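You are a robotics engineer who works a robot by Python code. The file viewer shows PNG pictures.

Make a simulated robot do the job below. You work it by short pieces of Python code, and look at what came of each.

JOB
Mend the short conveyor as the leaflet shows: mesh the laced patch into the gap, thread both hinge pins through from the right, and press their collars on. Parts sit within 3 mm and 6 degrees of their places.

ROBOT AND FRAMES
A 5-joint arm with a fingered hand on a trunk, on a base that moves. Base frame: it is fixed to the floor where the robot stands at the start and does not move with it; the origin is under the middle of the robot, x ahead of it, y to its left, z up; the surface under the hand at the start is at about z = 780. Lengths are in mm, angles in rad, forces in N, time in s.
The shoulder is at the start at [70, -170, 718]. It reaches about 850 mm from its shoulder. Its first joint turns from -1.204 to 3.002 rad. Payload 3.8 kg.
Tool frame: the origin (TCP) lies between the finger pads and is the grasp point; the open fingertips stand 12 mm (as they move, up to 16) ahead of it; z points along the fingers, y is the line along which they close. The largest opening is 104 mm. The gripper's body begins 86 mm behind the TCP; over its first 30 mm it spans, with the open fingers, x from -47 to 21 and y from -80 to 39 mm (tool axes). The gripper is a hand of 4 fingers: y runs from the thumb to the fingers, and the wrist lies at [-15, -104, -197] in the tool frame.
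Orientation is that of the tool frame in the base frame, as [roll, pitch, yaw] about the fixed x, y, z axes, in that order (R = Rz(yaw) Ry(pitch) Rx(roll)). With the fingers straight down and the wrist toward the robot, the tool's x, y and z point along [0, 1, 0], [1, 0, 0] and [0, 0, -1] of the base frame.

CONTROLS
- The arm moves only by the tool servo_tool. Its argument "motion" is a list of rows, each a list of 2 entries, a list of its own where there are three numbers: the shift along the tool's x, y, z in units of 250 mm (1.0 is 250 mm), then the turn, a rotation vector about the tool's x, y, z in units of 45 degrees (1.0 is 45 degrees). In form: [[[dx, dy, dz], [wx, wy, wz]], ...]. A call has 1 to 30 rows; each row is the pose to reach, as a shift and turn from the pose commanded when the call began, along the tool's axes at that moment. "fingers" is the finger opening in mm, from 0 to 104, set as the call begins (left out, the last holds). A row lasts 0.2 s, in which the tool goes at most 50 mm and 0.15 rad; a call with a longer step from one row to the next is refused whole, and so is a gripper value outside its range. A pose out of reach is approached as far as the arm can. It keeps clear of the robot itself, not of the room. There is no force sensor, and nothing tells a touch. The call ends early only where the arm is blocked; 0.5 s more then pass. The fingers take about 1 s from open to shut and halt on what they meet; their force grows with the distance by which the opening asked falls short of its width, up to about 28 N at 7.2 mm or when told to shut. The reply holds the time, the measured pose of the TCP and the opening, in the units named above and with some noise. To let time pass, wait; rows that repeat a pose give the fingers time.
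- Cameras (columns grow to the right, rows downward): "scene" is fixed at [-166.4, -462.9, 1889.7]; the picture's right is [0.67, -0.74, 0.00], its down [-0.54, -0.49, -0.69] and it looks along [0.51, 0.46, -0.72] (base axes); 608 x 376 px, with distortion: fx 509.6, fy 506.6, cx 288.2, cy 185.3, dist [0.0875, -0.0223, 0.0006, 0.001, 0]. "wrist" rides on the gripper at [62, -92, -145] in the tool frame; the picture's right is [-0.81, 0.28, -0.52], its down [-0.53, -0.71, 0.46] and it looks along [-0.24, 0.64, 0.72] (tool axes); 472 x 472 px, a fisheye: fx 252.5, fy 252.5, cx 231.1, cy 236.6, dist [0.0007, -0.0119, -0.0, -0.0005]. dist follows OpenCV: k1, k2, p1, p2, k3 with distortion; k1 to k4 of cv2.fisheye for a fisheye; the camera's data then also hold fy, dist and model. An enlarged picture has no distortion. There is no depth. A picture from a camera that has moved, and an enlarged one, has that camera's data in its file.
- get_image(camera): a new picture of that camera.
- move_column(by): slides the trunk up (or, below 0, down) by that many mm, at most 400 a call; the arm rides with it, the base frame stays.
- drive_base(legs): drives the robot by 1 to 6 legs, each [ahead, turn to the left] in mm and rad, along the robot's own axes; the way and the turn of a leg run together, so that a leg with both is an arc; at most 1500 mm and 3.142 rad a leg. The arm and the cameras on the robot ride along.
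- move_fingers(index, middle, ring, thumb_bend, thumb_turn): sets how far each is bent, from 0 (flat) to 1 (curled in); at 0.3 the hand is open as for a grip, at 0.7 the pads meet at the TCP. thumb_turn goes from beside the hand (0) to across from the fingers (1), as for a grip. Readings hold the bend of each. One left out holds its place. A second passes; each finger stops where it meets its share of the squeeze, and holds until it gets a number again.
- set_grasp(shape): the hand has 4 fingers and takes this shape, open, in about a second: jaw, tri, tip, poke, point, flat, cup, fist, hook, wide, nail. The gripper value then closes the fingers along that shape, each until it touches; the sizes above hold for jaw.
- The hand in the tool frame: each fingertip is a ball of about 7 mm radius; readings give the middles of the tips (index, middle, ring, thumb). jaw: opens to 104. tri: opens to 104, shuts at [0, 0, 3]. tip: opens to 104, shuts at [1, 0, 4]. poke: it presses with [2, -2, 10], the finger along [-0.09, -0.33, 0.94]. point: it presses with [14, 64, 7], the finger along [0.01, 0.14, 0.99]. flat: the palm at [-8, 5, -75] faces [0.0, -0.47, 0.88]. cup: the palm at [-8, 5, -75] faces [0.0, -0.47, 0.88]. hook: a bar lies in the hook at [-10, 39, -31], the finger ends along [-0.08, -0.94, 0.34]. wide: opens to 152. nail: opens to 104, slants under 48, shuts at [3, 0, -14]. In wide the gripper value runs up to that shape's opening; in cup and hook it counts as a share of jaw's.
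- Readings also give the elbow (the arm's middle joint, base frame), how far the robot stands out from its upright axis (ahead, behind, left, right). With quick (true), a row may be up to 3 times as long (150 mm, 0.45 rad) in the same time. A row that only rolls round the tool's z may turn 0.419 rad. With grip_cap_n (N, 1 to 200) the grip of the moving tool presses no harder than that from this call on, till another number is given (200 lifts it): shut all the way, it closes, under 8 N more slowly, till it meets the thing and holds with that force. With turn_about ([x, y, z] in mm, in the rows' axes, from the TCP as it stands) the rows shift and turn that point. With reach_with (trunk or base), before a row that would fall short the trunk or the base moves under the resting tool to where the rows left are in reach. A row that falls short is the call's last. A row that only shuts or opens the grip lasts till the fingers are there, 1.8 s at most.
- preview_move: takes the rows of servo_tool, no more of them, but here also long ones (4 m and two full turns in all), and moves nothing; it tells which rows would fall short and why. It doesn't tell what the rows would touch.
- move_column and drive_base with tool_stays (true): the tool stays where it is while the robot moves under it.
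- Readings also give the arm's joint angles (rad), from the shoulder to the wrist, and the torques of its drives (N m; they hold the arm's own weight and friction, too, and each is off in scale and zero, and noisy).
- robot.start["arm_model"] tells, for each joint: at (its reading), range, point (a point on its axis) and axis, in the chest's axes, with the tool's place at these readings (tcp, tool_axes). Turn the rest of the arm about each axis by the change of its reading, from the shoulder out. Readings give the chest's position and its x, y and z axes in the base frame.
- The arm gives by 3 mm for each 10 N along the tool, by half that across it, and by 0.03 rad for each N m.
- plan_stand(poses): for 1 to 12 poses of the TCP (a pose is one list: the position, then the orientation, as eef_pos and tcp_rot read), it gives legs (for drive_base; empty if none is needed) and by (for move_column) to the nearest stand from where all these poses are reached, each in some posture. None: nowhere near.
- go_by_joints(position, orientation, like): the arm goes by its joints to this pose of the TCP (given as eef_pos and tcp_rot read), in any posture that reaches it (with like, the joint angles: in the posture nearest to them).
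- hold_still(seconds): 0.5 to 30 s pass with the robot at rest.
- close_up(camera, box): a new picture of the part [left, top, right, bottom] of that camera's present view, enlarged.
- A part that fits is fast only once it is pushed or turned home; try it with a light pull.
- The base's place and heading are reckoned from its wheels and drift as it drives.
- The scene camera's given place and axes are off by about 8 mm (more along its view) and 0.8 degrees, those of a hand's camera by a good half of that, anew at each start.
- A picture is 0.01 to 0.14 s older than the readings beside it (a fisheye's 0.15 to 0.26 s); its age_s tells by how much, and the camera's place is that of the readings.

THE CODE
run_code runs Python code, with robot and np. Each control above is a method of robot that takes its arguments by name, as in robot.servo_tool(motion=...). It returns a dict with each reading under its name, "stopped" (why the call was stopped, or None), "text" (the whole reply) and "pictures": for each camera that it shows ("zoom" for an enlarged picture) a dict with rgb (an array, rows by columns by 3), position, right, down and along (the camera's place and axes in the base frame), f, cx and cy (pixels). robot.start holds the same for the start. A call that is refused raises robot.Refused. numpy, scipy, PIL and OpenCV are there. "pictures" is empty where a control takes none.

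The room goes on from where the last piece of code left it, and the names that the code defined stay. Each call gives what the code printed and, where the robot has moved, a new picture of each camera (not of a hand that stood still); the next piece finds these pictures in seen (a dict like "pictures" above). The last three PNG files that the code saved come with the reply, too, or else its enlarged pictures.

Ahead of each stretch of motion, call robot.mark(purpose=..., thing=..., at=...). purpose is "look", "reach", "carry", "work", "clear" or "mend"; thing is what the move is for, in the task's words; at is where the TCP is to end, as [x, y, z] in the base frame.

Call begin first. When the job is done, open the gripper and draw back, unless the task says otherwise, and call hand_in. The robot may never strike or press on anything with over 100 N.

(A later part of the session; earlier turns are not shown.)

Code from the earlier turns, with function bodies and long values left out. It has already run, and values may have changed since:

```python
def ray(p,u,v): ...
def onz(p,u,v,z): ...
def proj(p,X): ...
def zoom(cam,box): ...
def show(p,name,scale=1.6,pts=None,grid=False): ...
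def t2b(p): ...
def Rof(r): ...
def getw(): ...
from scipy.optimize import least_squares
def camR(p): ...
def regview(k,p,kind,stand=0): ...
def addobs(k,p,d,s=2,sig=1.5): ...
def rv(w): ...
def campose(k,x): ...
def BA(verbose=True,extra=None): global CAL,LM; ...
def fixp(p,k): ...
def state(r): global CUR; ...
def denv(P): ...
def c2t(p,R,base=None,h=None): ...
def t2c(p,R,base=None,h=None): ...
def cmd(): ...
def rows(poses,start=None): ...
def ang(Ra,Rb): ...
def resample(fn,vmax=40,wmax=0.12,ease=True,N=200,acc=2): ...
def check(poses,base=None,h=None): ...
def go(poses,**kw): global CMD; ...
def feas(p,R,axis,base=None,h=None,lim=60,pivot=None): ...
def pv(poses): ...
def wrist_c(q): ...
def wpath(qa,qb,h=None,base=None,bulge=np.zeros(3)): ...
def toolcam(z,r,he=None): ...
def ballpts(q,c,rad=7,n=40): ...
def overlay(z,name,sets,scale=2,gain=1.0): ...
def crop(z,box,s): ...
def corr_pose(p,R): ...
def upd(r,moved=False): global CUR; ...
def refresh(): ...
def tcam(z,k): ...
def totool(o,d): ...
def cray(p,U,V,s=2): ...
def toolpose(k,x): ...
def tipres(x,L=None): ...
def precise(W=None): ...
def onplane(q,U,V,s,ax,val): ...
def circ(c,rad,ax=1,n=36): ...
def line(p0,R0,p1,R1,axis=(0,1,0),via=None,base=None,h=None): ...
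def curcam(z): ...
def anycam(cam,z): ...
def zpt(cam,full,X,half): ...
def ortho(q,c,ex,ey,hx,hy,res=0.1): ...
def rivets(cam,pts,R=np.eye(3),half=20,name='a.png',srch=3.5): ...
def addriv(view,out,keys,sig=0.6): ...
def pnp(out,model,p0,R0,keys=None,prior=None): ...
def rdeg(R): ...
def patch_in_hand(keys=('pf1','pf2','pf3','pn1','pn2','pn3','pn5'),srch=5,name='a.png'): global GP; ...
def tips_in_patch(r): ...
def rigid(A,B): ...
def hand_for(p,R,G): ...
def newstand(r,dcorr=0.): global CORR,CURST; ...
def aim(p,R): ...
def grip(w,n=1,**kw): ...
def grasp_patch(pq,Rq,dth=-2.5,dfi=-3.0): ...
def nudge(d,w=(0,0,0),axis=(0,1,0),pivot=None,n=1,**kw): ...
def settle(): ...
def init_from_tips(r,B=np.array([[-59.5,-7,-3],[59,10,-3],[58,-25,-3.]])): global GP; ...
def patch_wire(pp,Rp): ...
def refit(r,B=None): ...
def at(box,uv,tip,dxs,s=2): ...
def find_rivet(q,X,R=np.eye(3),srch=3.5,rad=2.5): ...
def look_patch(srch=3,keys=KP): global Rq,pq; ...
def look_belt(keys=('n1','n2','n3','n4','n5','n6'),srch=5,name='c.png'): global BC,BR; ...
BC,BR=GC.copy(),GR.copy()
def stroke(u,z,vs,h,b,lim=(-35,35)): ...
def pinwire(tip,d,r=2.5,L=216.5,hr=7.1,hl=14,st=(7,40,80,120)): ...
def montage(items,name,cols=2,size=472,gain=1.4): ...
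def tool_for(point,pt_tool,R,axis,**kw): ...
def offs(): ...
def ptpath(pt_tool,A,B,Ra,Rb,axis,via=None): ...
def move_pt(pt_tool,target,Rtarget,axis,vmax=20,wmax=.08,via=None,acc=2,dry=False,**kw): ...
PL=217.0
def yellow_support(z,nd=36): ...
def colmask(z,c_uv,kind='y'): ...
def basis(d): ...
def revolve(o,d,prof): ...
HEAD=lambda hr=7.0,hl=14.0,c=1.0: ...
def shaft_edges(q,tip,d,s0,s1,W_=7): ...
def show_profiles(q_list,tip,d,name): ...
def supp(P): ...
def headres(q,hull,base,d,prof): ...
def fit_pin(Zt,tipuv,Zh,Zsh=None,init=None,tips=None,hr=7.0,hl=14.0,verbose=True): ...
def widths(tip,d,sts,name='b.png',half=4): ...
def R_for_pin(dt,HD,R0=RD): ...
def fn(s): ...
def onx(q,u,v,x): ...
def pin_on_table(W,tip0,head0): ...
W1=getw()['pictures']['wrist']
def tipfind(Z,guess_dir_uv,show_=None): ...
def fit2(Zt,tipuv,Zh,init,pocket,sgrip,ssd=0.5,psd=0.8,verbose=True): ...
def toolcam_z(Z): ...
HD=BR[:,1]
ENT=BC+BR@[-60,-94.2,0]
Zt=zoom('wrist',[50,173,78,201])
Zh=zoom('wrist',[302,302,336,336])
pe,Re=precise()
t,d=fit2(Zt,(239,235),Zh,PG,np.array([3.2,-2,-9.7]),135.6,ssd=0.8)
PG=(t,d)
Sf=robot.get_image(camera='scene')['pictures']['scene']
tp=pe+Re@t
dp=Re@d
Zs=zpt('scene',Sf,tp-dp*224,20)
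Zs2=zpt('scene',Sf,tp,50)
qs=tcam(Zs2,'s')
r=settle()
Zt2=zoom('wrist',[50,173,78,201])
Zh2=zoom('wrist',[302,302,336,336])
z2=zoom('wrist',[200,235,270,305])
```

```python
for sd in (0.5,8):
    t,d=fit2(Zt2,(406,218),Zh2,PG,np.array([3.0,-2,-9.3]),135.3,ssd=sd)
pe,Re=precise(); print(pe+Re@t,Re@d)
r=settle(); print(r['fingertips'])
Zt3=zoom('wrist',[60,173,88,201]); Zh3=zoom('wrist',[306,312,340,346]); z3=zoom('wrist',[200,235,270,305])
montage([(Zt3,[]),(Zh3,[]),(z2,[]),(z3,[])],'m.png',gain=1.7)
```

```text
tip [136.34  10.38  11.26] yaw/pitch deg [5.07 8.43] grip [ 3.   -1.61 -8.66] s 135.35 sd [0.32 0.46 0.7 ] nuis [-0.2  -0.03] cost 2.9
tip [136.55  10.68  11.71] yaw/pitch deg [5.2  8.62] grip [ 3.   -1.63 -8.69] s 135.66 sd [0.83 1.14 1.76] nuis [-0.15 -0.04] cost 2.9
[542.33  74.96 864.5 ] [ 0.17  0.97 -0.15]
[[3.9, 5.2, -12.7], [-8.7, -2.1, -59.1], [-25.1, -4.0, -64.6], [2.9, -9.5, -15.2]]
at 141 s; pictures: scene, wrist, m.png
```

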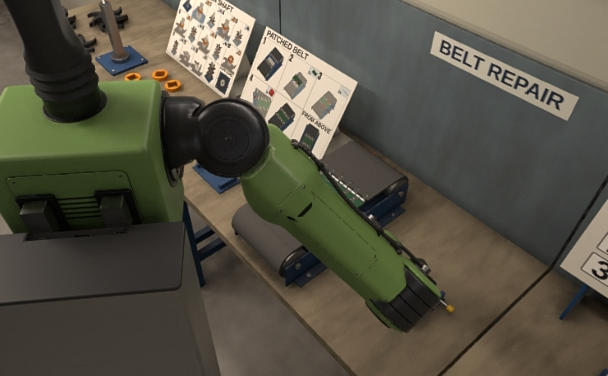

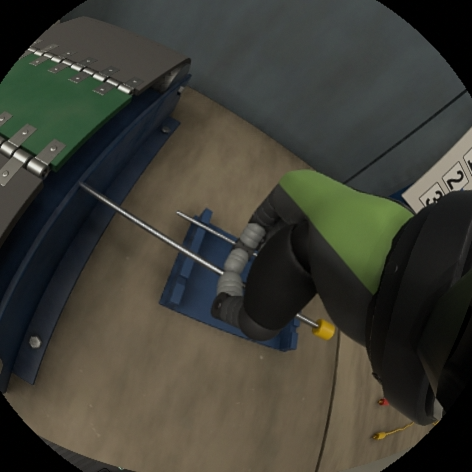

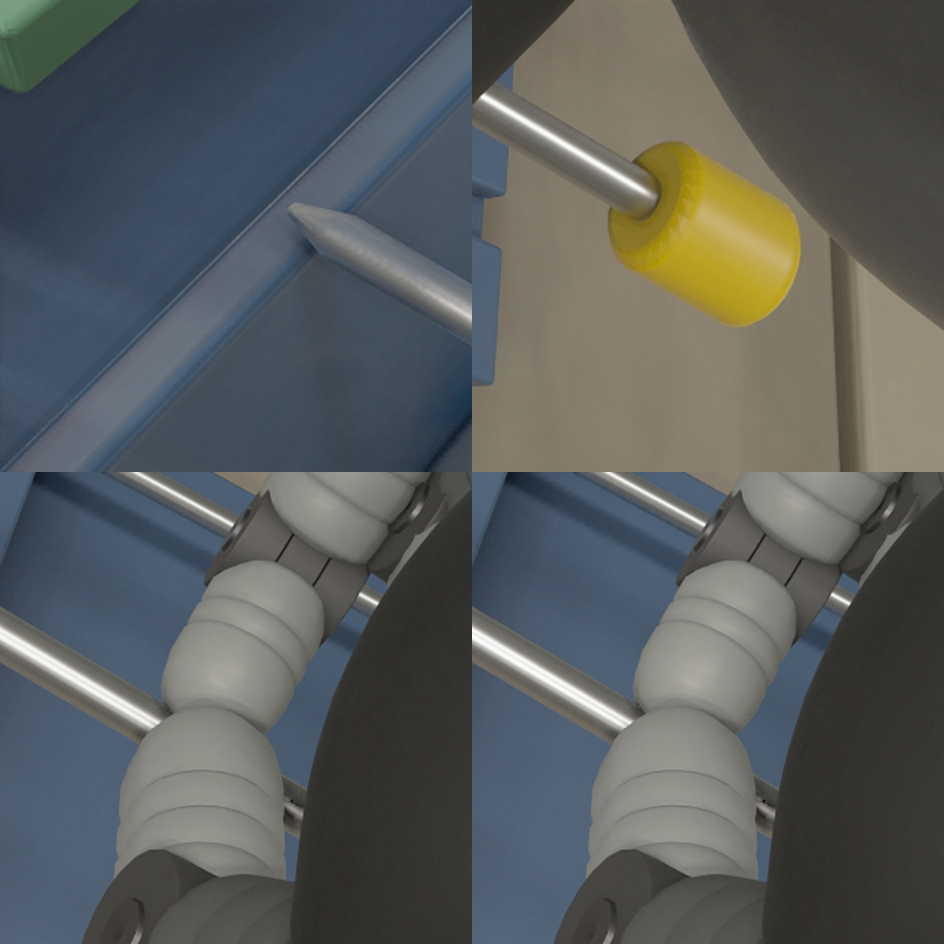

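```python
t,d=fit2(Zt3,(294,209),Zh3,(t,d),np.array([3.0,-2,-9.3]),135.3,ssd=0.8); pe,Re=precise(Zt3); print(pe+Re@t)
q3=curcam(Zt3)
def plane(q,a,b):
    o,d1=ray(q,*a); _,d2=ray(q,*b); n=np.cross(d1,d2); n/=np.linalg.norm(n); return o,n
o,n=plane(q3,(95,470),(470,95)); print('outer top edge plane',o,n)
for z_ in (850,855,860,865,870): print(z_,onz(q3,283,282,z_))
show(W1,'w.png',2)
```

```text
tip [136.11  10.39  11.22] yaw/pitch deg [5.04 8.37] grip [ 3.   -1.5  -8.51] s 135.09 sd [0.47 0.66 1.  ] nuis [-0.13 -0.07] cost 4.3
[542.04  74.54 865.01]
outer top edge plane [ 440.19    5.88 1031.73] [-0.02 -0.93 -0.37]
850 [542.97  76.79 850.  ]
855 [540.14  74.84 855.  ]
860 [537.32  72.89 860.  ]
865 [534.49  70.94 865.  ]
870 [531.66  68.98 870.  ]
at 141 s; pictures: w.png
```

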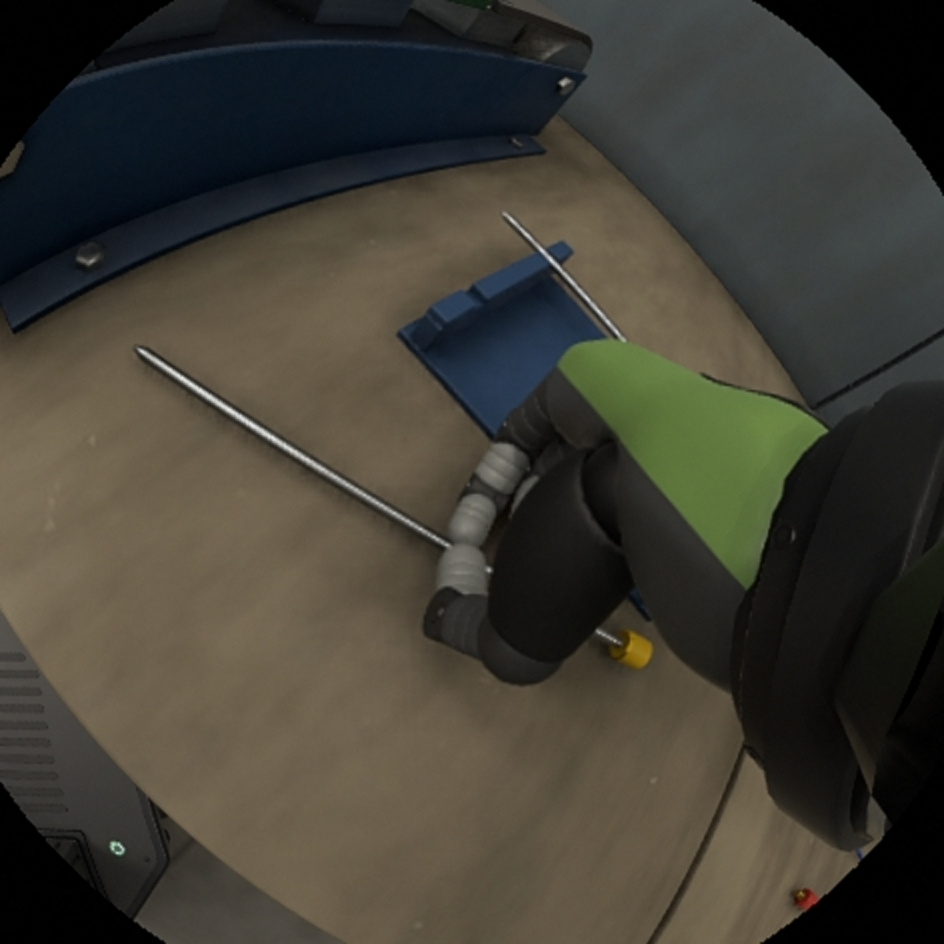

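```python
q1=curcam(W1)
for uv in ((100,26.5),(150,21),(200,21.5)):
    o1,d1=ray(q1,*uv); print(o1+d1*((o-o1)@n)/(d1@n))
```

```text
[463.76  74.59 859.11]
[507.08  73.3  860.36]
[564.15  71.94 861.13]
at 141 s; pictures: none, as the robot has not moved
```

```python
PG=(t,d)
ob,W=look_belt(keys=('n6','f3','f4','f5','f6'),srch=4)
print(BC,rdeg(BR))
Ze=zoom('wrist',[30,160,58,188]); qe=curcam(Ze)
def ring(c,d,r,n=40):
    a,b=basis(d); return np.array([c+r*(a*np.cos(x)+b*np.sin(x)) for x in np.linspace(0,2*np.pi,n,endpoint=False)])
E2=BC+BR@[-59.8,-94.7,0]; print(ENT,E2)
overlay(Ze,'e.png',[(qe,np.vstack([ring(ENT,HD,6),ring(ENT,HD,4.2)]),(0,255,0)),(qe,np.vstack([ring(E2,HD,6),ring(E2,HD,4.2)]),(255,0,255))],gain=1.6)
```

```text
pnp res [0.04 0.09 0.03 0.09 0.02]
[581.16 185.37 888.55] [ 0.18  0.05 -0.21]
[519.57  92.93 887.42] [521.01  90.89 888.31]
at 141 s; pictures: c.png, e.png
```

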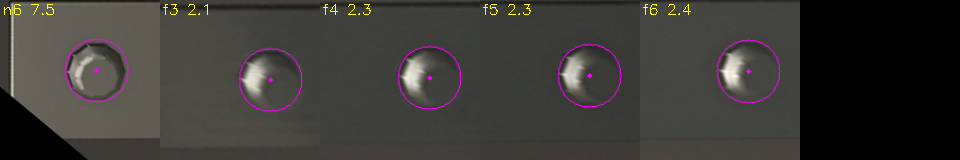

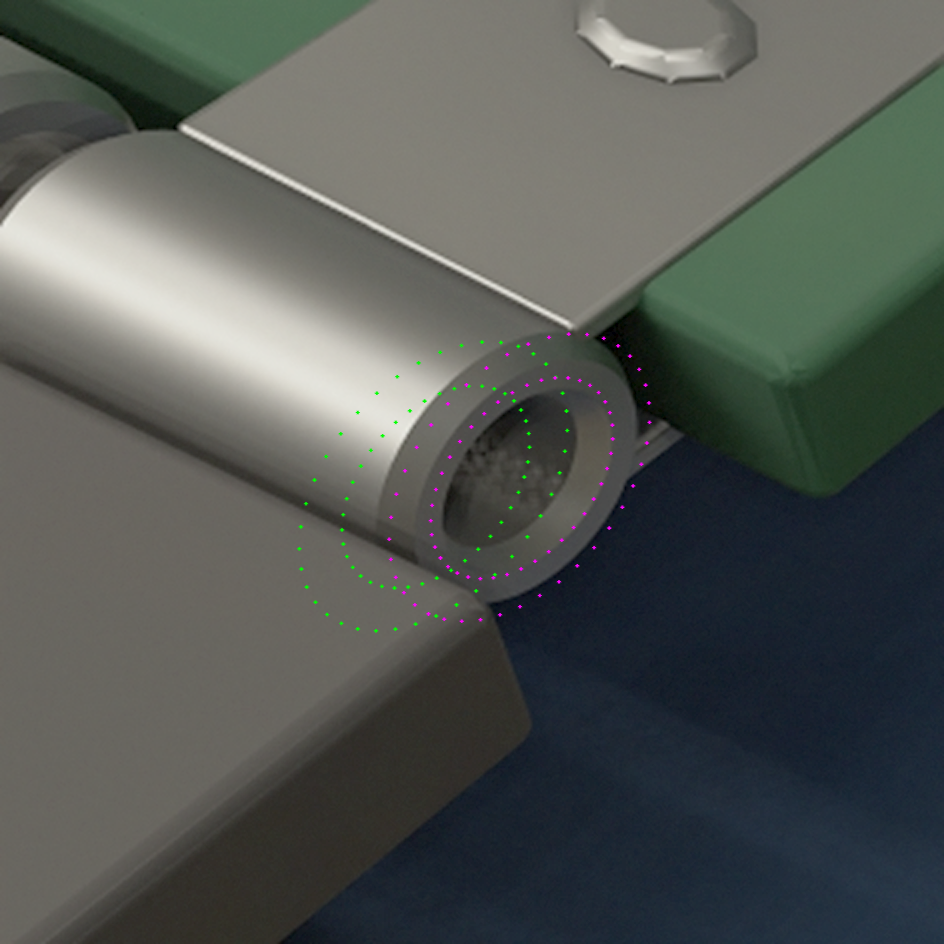

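```python
HD=BR[:,1].copy(); ENT=BC+BR@[-59.8,-94.2,0]
Rt=R_for_pin(PG[1],HD)
pe,Re=precise(); tp=pe+Re@PG[0]
path=move_pt(PG[0],ENT-HD*9,Rt,HD,vmax=10,wmax=.04,via=[533,76,882],acc=2,dry=True)
for p,R in path: print(np.round(p+R@PG[0]),np.round(p+R@(PG[0]-PG[1]*224)),np.round(p))
r=go(path); r=settle(); print(r['fingertips'])
Zt=zoom('wrist',[60,173,88,201]); Zh=zoom('wrist',[306,312,340,346]); Ze=zoom('wrist',[40,155,96,211]); W=getw()['pictures']['wrist']
montage([(Zt,[]),(Zh,[]),(Ze,[]),(W,[])],'m.png',gain=1.7)
```

```text
rows 8 max res 0.0000 min margin 0.44 min clear 134
end tilt [8.44 3.3  4.64]
[541.  72. 866.] [ 505. -147.  898.] [520. -63. 877.]
[539.  72. 870.] [ 507. -148.  898.] [521. -63. 878.]
[536.  73. 875.] [ 510. -148.  898.] [521. -63. 880.]
[532.  74. 879.] [ 513. -148.  896.] [522. -62. 881.]
[528.  76. 883.] [ 516. -148.  894.] [522. -61. 881.]
[524.  77. 886.] [ 518. -146.  892.] [522. -59. 880.]
[522.  79. 888.] [ 520. -145.  890.] [522. -58. 880.]
[521.  79. 888.] [ 520. -145.  889.] [522. -57. 879.]
t 142.9 at [521.08 -54.68 877.9 ] err [-0.5   2.7  -1.56] rot err [ 0.05 -0.19 -0.23] gap 0.0
[[4.4, 4.6, -12.7], [-8.7, -2.1, -59.1], [-25.5, -3.5, -65.8], [2.9, -9.5, -15.2]]
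at 143 s; pictures: scene, wrist, m.png
```

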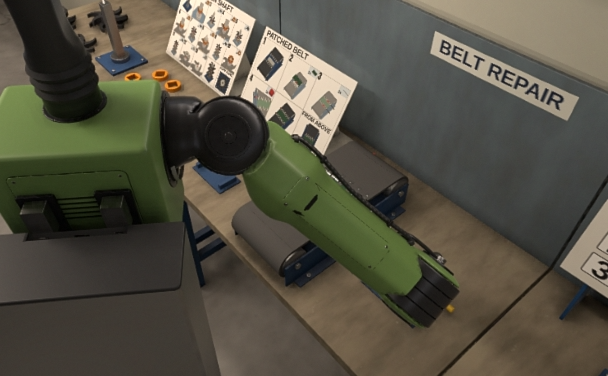

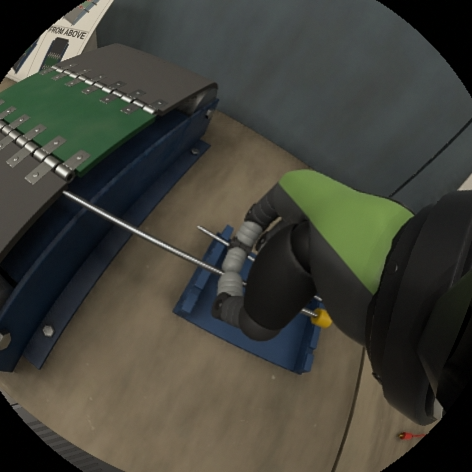

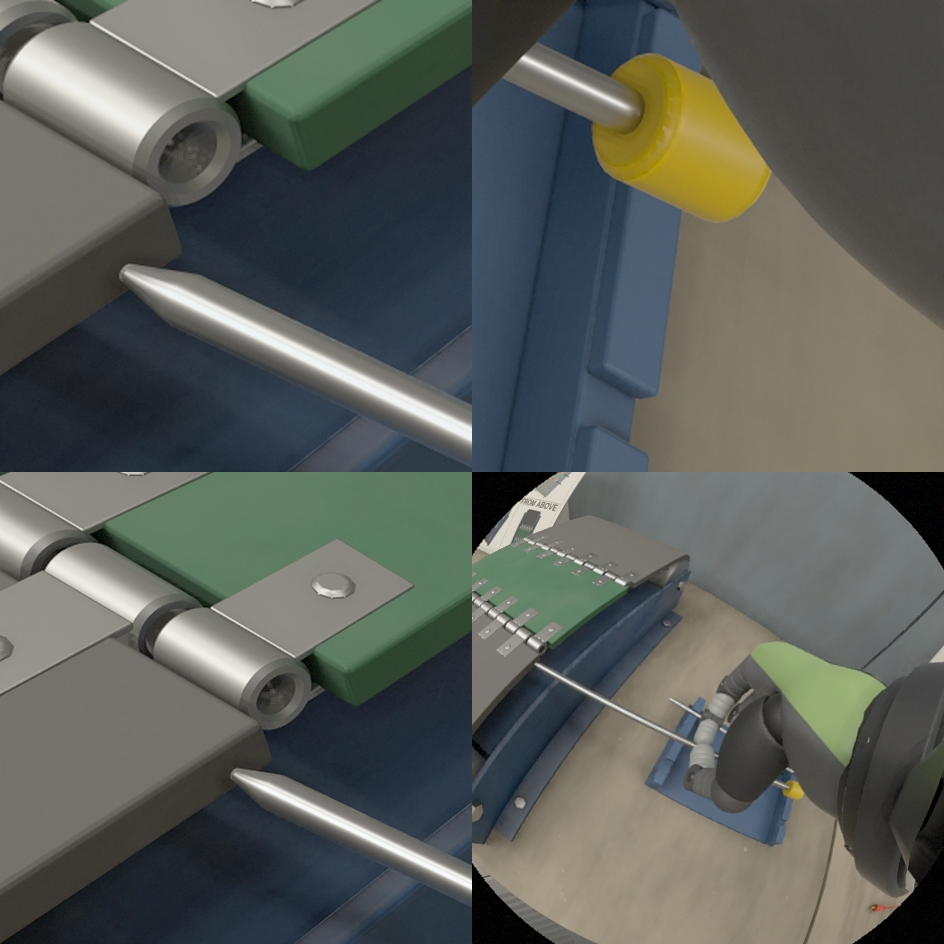

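```python
Zh=zoom('wrist',[303,302,337,336])
for sd in (0.5,8):
    t,d=fit2(Zt,(124,272),Zh,(np.array([138,-7,0.]),np.array([0.997,-.04,.06])),np.array([3.2,-1.8,-9.0]),135.3,ssd=sd)
    pe,Re=precise(Zt); print(pe+Re@t,Re@d)
ob,W=look_belt(keys=('n4','n5','n6','f2','f3','f4','f5','f6'),srch=4); print(BC,rdeg(BR),BC+BR@[-59.8,-94.2,0])
montage([(Zh,[]),(zoom('wrist',[200,235,270,305]),[])],'m.png',gain=1.7)
```

```text
tip [137.4   -7.8    5.02] yaw/pitch deg [-2.6   5.66] grip [ 3.2  -1.67 -8.31] s 135.0 sd [0.41 0.48 0.85] nuis [-0.   -0.11] cost 61.3
[503.49  80.41 894.32] [-0.12  0.99  0.05]
tip [135.   -10.46   0.25] yaw/pitch deg [-3.73  3.82] grip [ 3.2  -1.84 -8.58] s 132.38 sd [1.22 1.36 2.43] nuis [-0.2  -0.01] cost 59.4
[501.3   77.15 898.81] [-0.14  0.99  0.08]
pnp res [0.04 0.03 0.05 0.08 0.06 0.14 0.04 0.02]
[580.7  185.26 887.7 ] [ 0.04  0.04 -0.36] [520.31  91.44 887.69]
at 143 s; pictures: c.png, m.png
```

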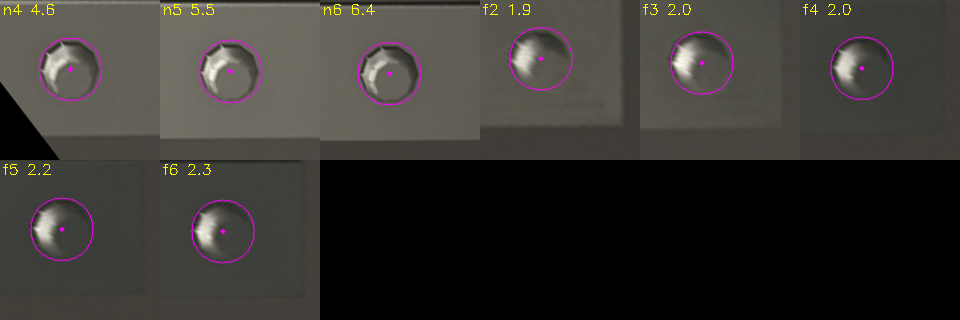

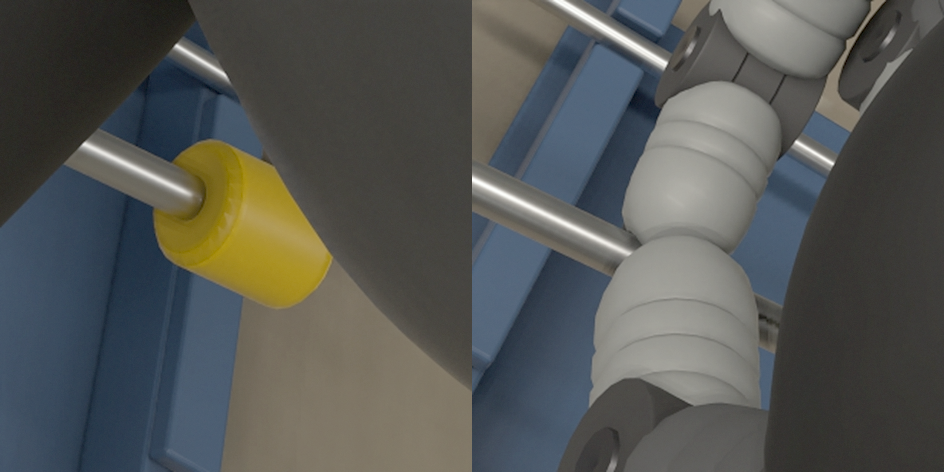

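```python
def fit2(Zt,tipuv,Zh,init,pocket,sgrip,ssd=0.5,psd=0.8,verbose=True):
    qt=toolcam_z(Zt); qh=toolcam_z(Zh)
    t0,d0=init; a,b=basis(d0); hull=colmask(qh,proj(qh,t0-d0*(PL+7))[0]); o_,dr=ray(qt,*tipuv)
    def un(x): d=d0+a*x[3]*.01+b*x[4]*.01; return t0+x[:3],d/np.linalg.norm(d)
    def f(x,w):
        t,d=un(x); v=t-o_; L=PL+x[5]; s=(t[0]-pocket[0])/d[0]; g=t-d*s
        return np.concatenate([(v-dr*(v@dr))/0.1,w*headres(qh,hull,t-d*L,d,HEAD(7+x[6],14+2*x[6]))/0.35,[x[5]/0.5,x[6]/0.06,(s-sgrip)/ssd],(g-pocket)[1:]/psd])
    x=np.zeros(7); w=1.
    for it in range(6):
        s=least_squares(f,x,args=(w,)); x=s.x; hr=f(x,1.)[3:-5]; w=np.where(hr>0,1/(1+(hr/0.8)**2),1.) if it else np.where(hr>0,1/(1+(hr/2)**2),1.)
    t,d=un(x); C=np.linalg.inv(s.jac.T@s.jac); sg=(t[0]-pocket[0])/d[0]
    if verbose: print('tip',t,'yaw/pitch deg',np.degrees(d[1:]),'grip',t-d*sg,'s',round(sg,2),'sd',np.sqrt(np.diag(C))[:3],'nuis',x[5:],'cost',round(s.cost,1),'used',int((w>.5).sum()),len(w))
    return t,d
for sd in (8,0.6):
    t,d=fit2(Zt,(124,272),Zh,(np.array([138,-7,0.]),np.array([0.997,-.04,.06])),np.array([3.2,-1.8,-9.0]),135.3,ssd=sd)
PG=(t,d/np.linalg.norm(d))
HD=BR[:,1].copy(); ENT=BC+BR@[-59.8,-94.2,0]
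pe,Re=precise(); Rt=R_for_pin(PG[1],HD,Re)
path=move_pt(PG[0],ENT-HD*7,Rt,HD,vmax=6,wmax=.03,acc=2,dry=True)
for p,R in path: print(np.round(p+R@PG[0],1),np.round(p))
r=go(path); r=settle(); print(r['fingertips'])
Zt=zoom('wrist',[50,175,78,203]); Zh=zoom('wrist',[303,302,337,336]); Ze=zoom('wrist',[30,160,86,216]); W=getw()['pictures']['wrist']
montage([(Zt,[]),(Zh,[]),(Ze,[]),(W,[])],'m.png',gain=1.7)
```

```text
tip [137.81  -7.33   5.87] yaw/pitch deg [-2.43  6.14] grip [ 3.2  -1.59 -8.65] s 135.51 sd [1.19 1.34 2.39] nuis [-0.12 -0.  ] cost 0.9 used 38 48
tip [137.65  -7.51   5.56] yaw/pitch deg [-2.5   6.02] grip [ 3.2  -1.6  -8.66] s 135.33 sd [0.48 0.55 0.98] nuis [-0.14  0.  ] cost 1.0 used 38 48
rows 7 max res 0.0000 min margin 0.44 min clear 145
end tilt [ 6.05  3.24 -2.68]
[504.1  78.7 894.5] [522. -57. 879.]
[506.3  79.2 893.7] [521. -57. 879.]
[509.8  79.9 892.4] [521. -57. 879.]
[513.2  80.7 891.1] [521. -57. 879.]
[516.7  81.5 889.9] [521. -56. 879.]
[518.9  82.  889. ] [521. -56. 879.]
[519.8  82.2 888.7] [521. -55. 879.]
t 145.2 at [522.52 -51.16 878.5 ] err [ 1.78  4.33 -0.99] rot err [ 0.45 -0.06 -0.25] gap 0.0
[[4.4, 4.6, -12.7], [-8.7, -2.1, -59.1], [-25.5, -3.5, -65.8], [2.9, -9.5, -15.2]]
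at 146 s; pictures: scene, wrist, m.png
```

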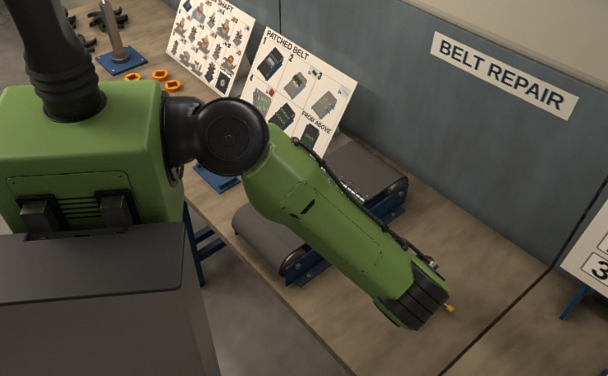

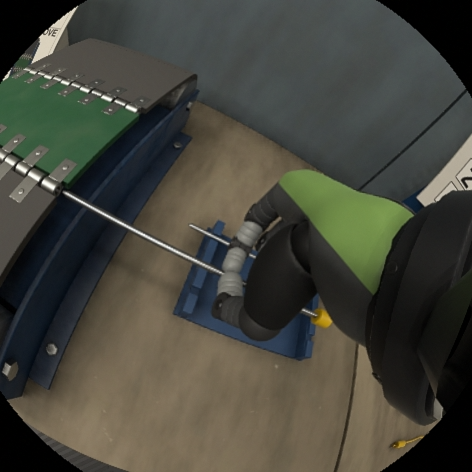

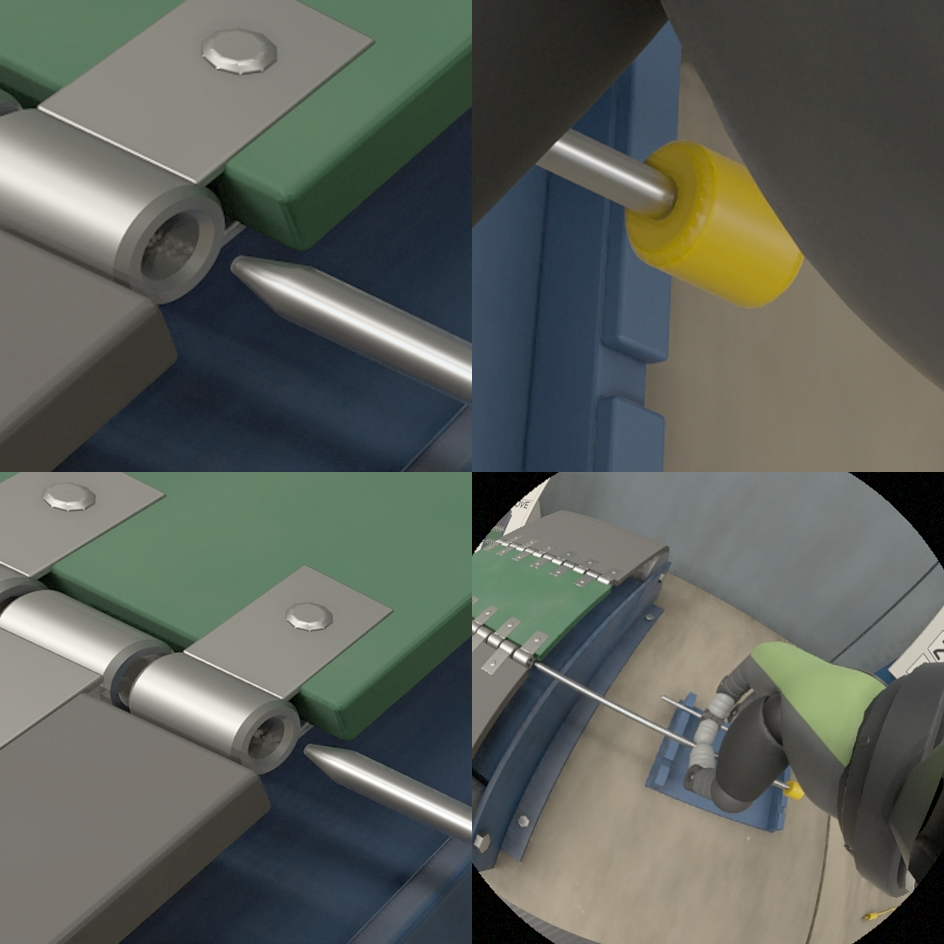

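```python
PK=np.array([3.2,-1.7,-8.7])
for sd in (8,0.6):
    t,d=fit2(Zt,(235,263),Zh,PG,PK,135.3,ssd=sd)
PG=(t,d)
ob,W=look_belt(keys=('n5','n6','f2','f3','f4','f5','f6'),srch=4); HD=BR[:,1].copy(); ENT=BC+BR@[-59.8,-94.2,0]; print(BC,rdeg(BR),ENT)
def relpin(s=60):
    pe,Re=precise(); E=BC+BR@[-s,-94.2,0]
    a=BR.T@(pe+Re@PG[0]-E); g=BR.T@(pe+Re@(PG[0]-PG[1]*135)-E); print('tip rel',a,'grip rel',g); return a,g
relpin(59.8)
qe=curcam(Zt); overlay(Zt,'e.png',[(qe,np.vstack([ring(ENT,HD,6),ring(ENT,HD,4.2),[ENT+HD*x for x in range(-20,1,1)]]),(0,255,0))],gain=1.6)
```

```text
tip [137.76  -7.5    5.51] yaw/pitch deg [-2.5   5.99] grip [ 3.2  -1.58 -8.65] s 135.44 sd [1.2  1.34 2.4 ] nuis [-0.03 -0.  ] cost 0.7 used 38 48
tip [137.66  -7.61   5.31] yaw/pitch deg [-2.55  5.91] grip [ 3.2  -1.58 -8.66] s 135.32 sd [0.48 0.55 0.98] nuis [-0.04  0.  ] cost 0.7 used 38 48
pnp res [2.96 0.2  0.2  0.04 0.12 0.09 0.03]
[581.85 186.34 888.38] [ 0.13 -0.16 -0.19] [521.74  92.34 887.99]
tip rel [ 0.45 -5.45  1.74] grip rel [   0.76 -140.45    0.41]
at 146 s; pictures: c.png, e.png
```

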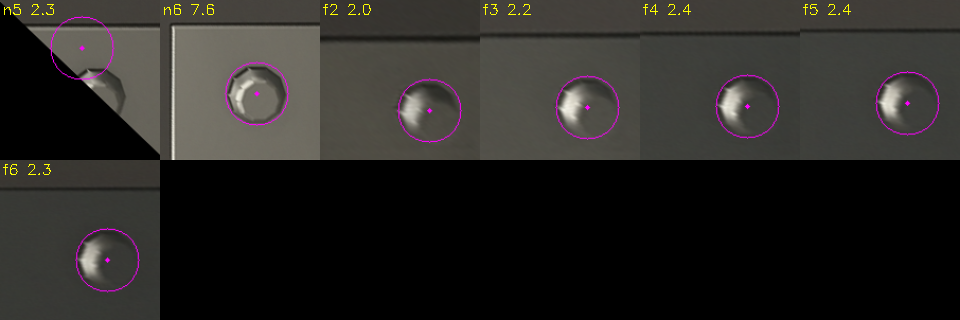

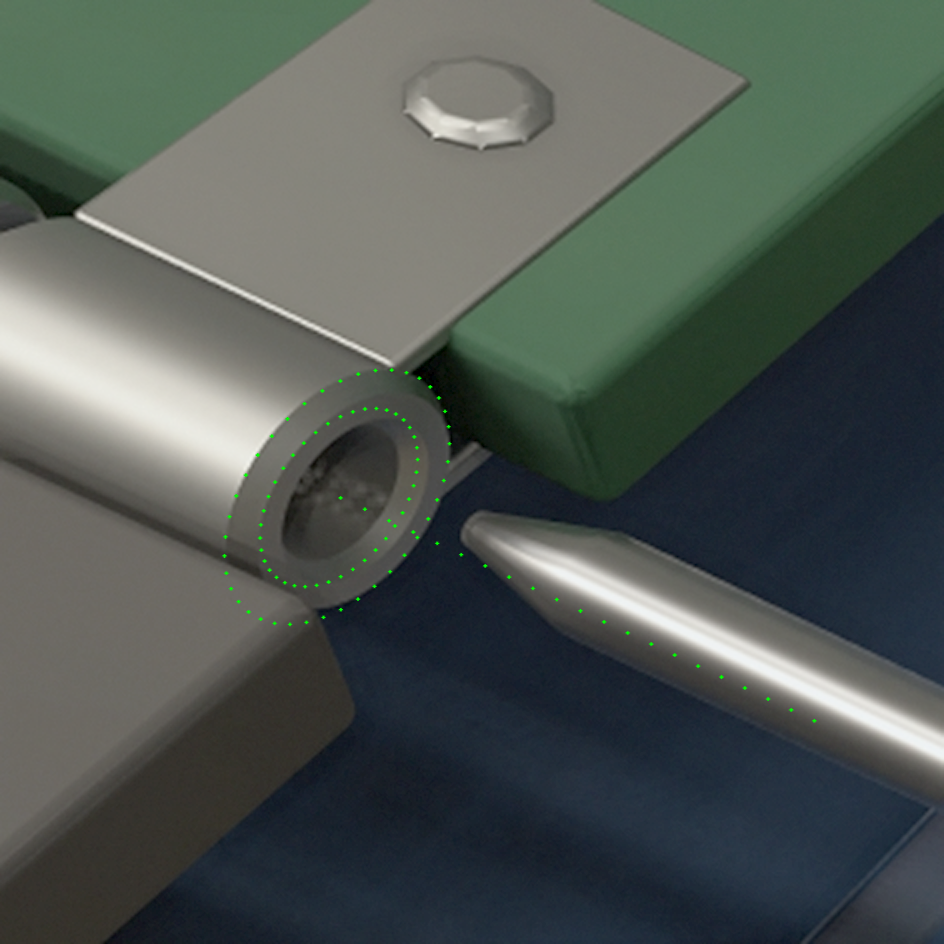

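```python
def feed(dist,corr=(0,0,0),steps=None,gpt=None,**kw):
    """slide along the hinge; corr (belt frame) is added in the first row"""
    p0,R0=cmd(); gp=PG[0]-PG[1]*135 if gpt is None else np.array(gpt,float); A=p0+R0@gp; out=[]
    for s in steps:
        out.append(tool_for(A+HD*s+BR@np.array(corr,float),gp,R0,HD))
    check(out); return go(out,**kw)
robot.mark(purpose='work',thing='hinge pin',at=[float(x) for x in t2b(ENT-HD*15)])
r=feed(25,(-0.5,0,-1.3),[2,5,9,14,20,26,30]); r=settle(); print(r['fingertips'])
W=getw()['pictures']['wrist']; Zh=zoom('wrist',[303,302,337,336]); Ze=zpt('wrist',W,ENT+HD*5,28); z2=zoom('wrist',[200,235,270,305])
montage([(Ze,[]),(Zh,[]),(z2,[]),(W,[])],'m.png',gain=1.7)
```

```text
rows 7 max res 0.0000 min margin 0.50 min clear 122
t 147.5 at [520.94 -22.11 877.5 ] err [ 0.58  3.41 -0.76] rot err [ 0.45 -0.06 -0.09] gap 0.0
[[4.4, 4.6, -12.7], [-8.7, -2.1, -59.1], [-25.5, -3.5, -65.8], [2.9, -9.5, -15.2]]
at 148 s; pictures: scene, wrist, m.png
```

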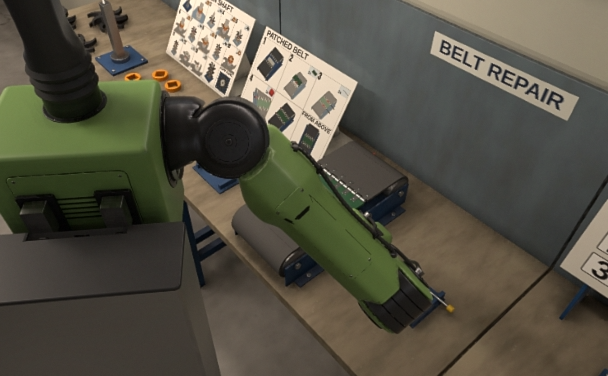

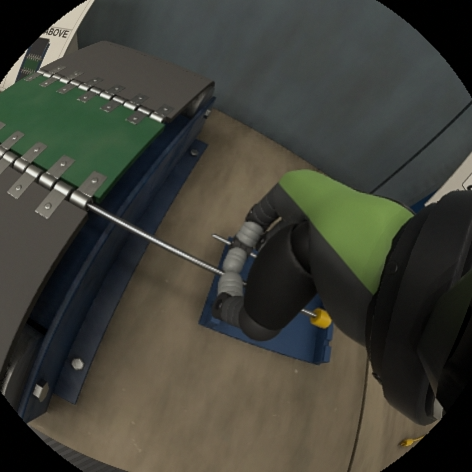

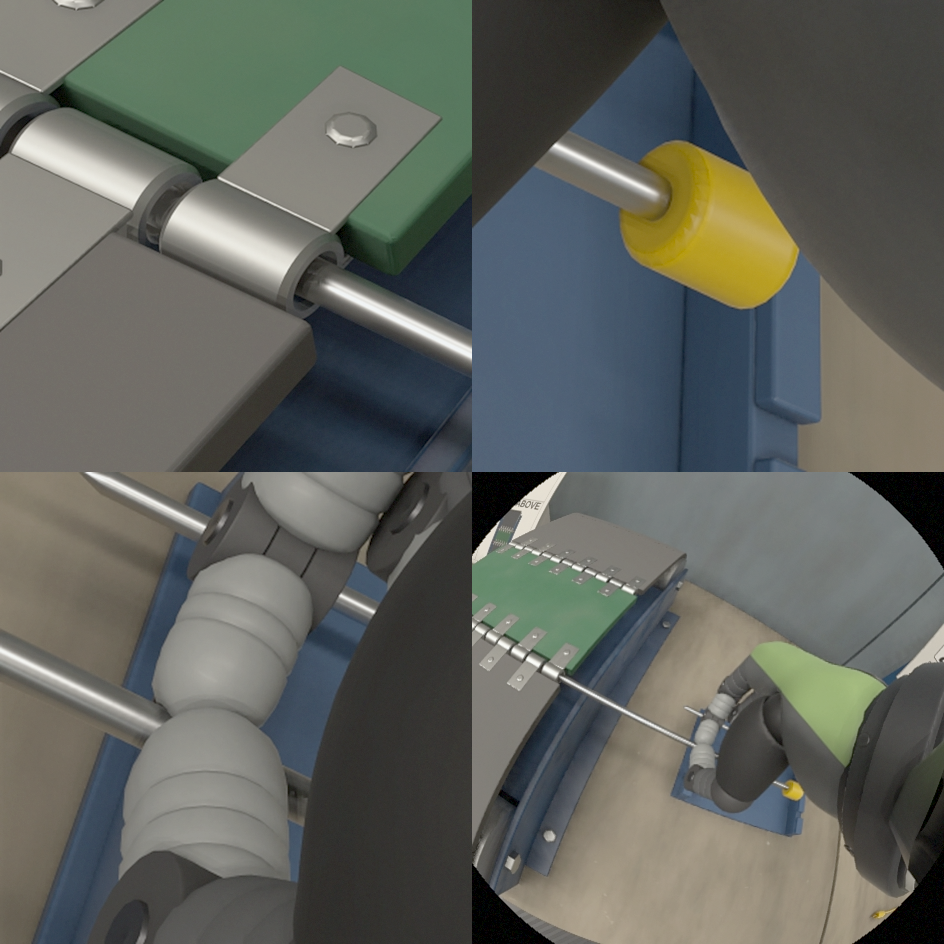

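```python
ob,W=look_belt(keys=('n4','n5','n6','f2','f3','f4','f5','f6'),srch=4); HD=BR[:,1].copy(); print(BC,rdeg(BR))
a,g=relpin(60)
D=-23-g[1]; st=np.array([4,12,23,35,47,59,70,79,85,88])/88*D
r=feed(D,(-g[0]*0.7,0,-g[2]*0.7),st); r=settle(); print(r['fingertips'])
W=getw()['pictures']['wrist']; Zh=zoom('wrist',[303,302,337,336]); z2=zoom('wrist',[170,215,270,315]); z3=zoom('wrist',[60,160,200,300])
montage([(z3,[]),(Zh,[]),(z2,[]),(W,[])],'m.png',gain=1.7)
```

```text
pnp res [3.04 0.22 0.12 0.09 0.13 0.07 0.07 0.11]
[581.72 186.83 887.48] [ 0.12 -0.18 -0.3 ]
tip rel [-0.53 23.09  0.66] grip rel [  -0.03 -111.9    -0.73]
rows 10 max res 0.0000 min margin 0.58 min clear 66
t 150.4 at [521.68  66.98 878.7 ] err [ 1.16  3.6  -0.23] rot err [ 0.53 -0.24  0.04] gap 0.0
[[4.4, 4.6, -12.7], [-8.7, -2.1, -59.1], [-25.5, -3.5, -65.8], [2.9, -9.5, -15.2]]
at 151 s; pictures: scene, wrist, c.png, m.png
```

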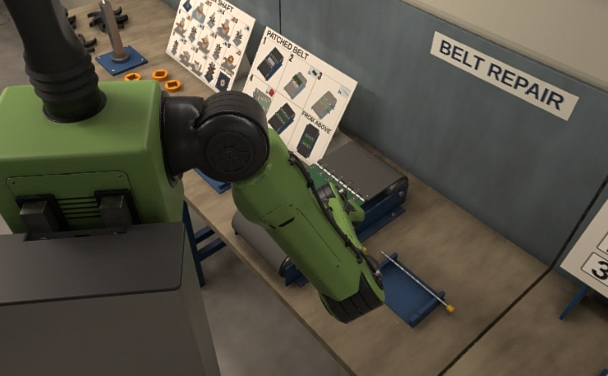

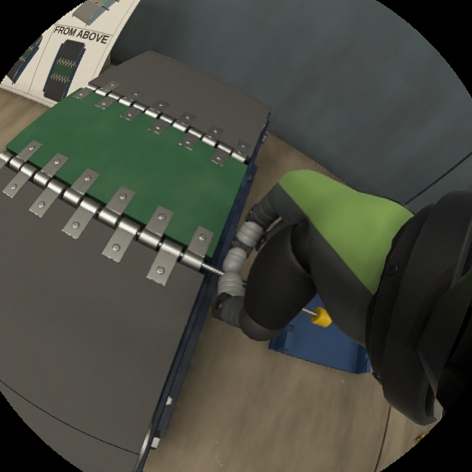

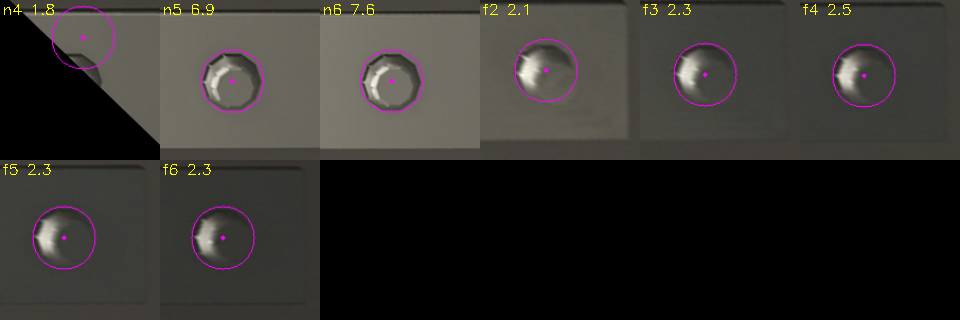

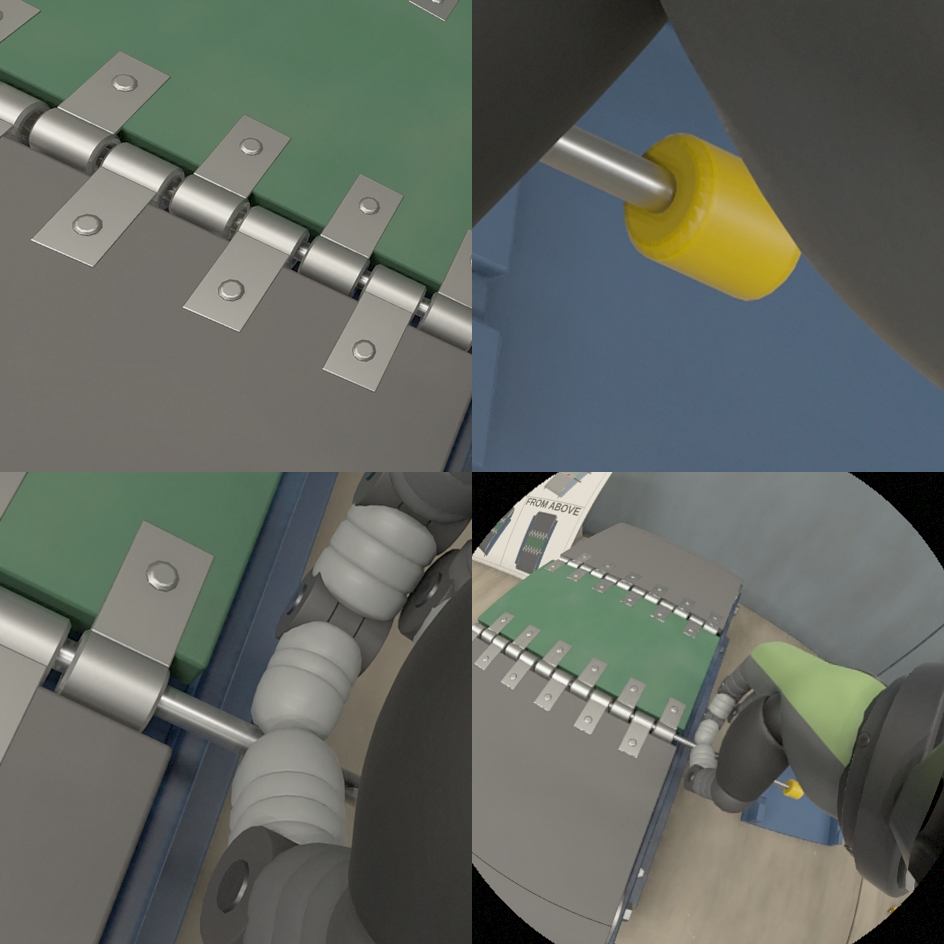

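```python
ob,W=look_belt(keys=('n2','n3','n4','n5','n6','f2','f4','f6'),srch=4); HD=BR[:,1].copy(); print(BC,rdeg(BR))
a,g=relpin(60)
BP=np.array([3.6,-1.0,-14.0])   # middle of the two shut balls
pe,Re,p0,R0=offs(); E=BC+BR@[-60,-94.2,0]
hb=a[1]-231; print('head back face rel',hb)
A=p0+R0@BP; dlt=A-(pe+Re@BP); tgt=E+HD*(hb-17)+[0,0,-0.7]+dlt
st=[0.04,0.16,0.36,0.58,0.78,0.93,1.0]
path=[(p0,R0)]
for s in st:
    P=A+HD*((tgt-A)@HD)*s; lat=(tgt-A)-HD*((tgt-A)@HD); P=P+lat*s**2
    path.append(tool_for(P,BP,R0,HD))
check(path)
robot.mark(purpose='reach',thing='hinge pin head',at=[float(x) for x in t2b(path[-1][0])])
r=go(path,fingers=26); r=grip(0); r=settle(); print(r['fingertips'])
W=getw()['pictures']['wrist']; z2=zoom('wrist',[170,215,270,315]); q=curcam(z2)
pw=pinwire(E+HD*a[1],HD)
montage([(z2,[(q,pw,(255,0,255))]),(W,[(curcam(W),pw,(255,0,255))])],'m.png',gain=1.7)
pe,Re=precise(W); print(BR.T@(pe+Re@BP-E))
```

```text
pnp res [0.1  0.05 0.08 0.02 0.13 0.16 0.02 0.08]
[580.8  184.97 888.11] [ 0.1   0.04 -0.25]
tip rel [  0.6  113.13   1.35] grip rel [  1.33 -21.86   0.15]
head back face rel -117.86631878449242
rows 8 max res 0.0000 min margin 0.52 min clear 66
t 153.7 at [517.32 -45.5  872.  ] err [-0.72  3.53 -0.6 ] rot err [ 0.35  0.04 -0.04] gap 25.5
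t 155.4 gap 0.1 nail [[3.6, 4.7, -13.1], [-8.9, -4.1, -46.7], [-25.0, -7.4, -56.4], [3.4, -7.2, -15.3]] [0.76, 0.93, 0.95, 0.51, 1.0] None
[[5.1, 2.4, -13.7], [-8.9, -3.8, -50.6], [-25.2, -6.6, -58.9], [2.2, -6.6, -15.6]]
[  -1.99 -134.15   -0.84]
at 156 s; pictures: scene, wrist, c.png, m.png
```

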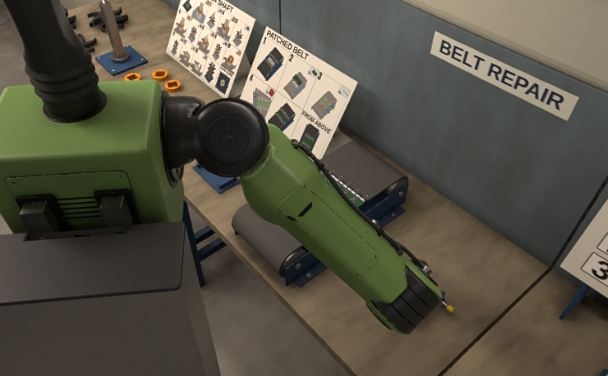

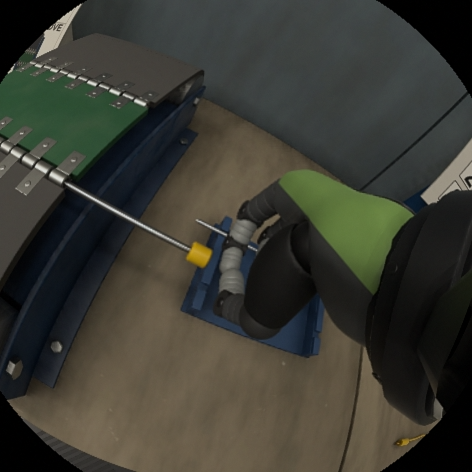

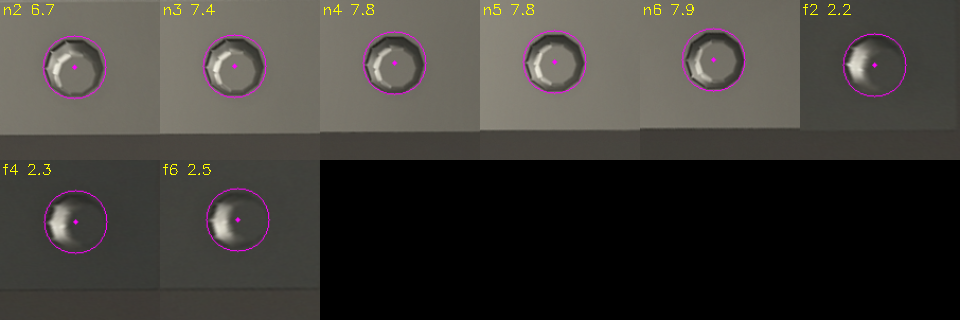

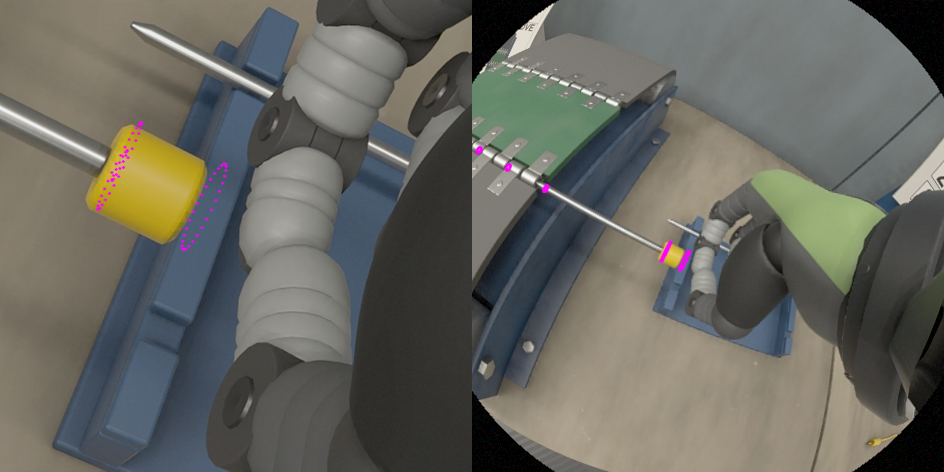

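```python
robot.mark(purpose='work',thing='hinge pin',at=[float(x) for x in t2b(E-HD*30-[0,0,14])])
st=np.array([4,10,17,28,42,57,72,86,96,102,106,107.5])
r=feed(0,(1.6,0,0.3),st,gpt=BP); r=settle(); print(r['fingertips'])
ob,W=look_belt(keys=('n2','n3','n4','n5','n6','f2','f4','f6'),srch=4); E=BC+BR@[-60,-94.2,0]
pe,Re=precise(W); print(BR.T@(pe+Re@BP-E))
z2=zoom('wrist',[180,220,260,300]); Sf=robot.get_image(camera='scene')['pictures']['scene']
zl=zpt('wrist',W,E+HD*195,24)
montage([(z2,[]),(zl,[])],'m.png',gain=1.7)
```

```text
rows 12 max res 0.0000 min margin 0.53 min clear 63
t 158.8 at [520.73  62.01 873.2 ] err [1.05 3.55 0.11] rot err [ 0.25 -0.13  0.  ] gap 0.1
[[3.9, 3.2, -13.6], [-8.8, -1.9, -59.4], [-24.3, -3.6, -66.5], [1.0, -6.4, -16.1]]
pnp res [0.12 0.07 0.01 0.09 0.11 0.05 0.08 0.06]
[  0.44 -28.78  -0.03]
at 159 s; pictures: scene, wrist, c.png, m.png
```

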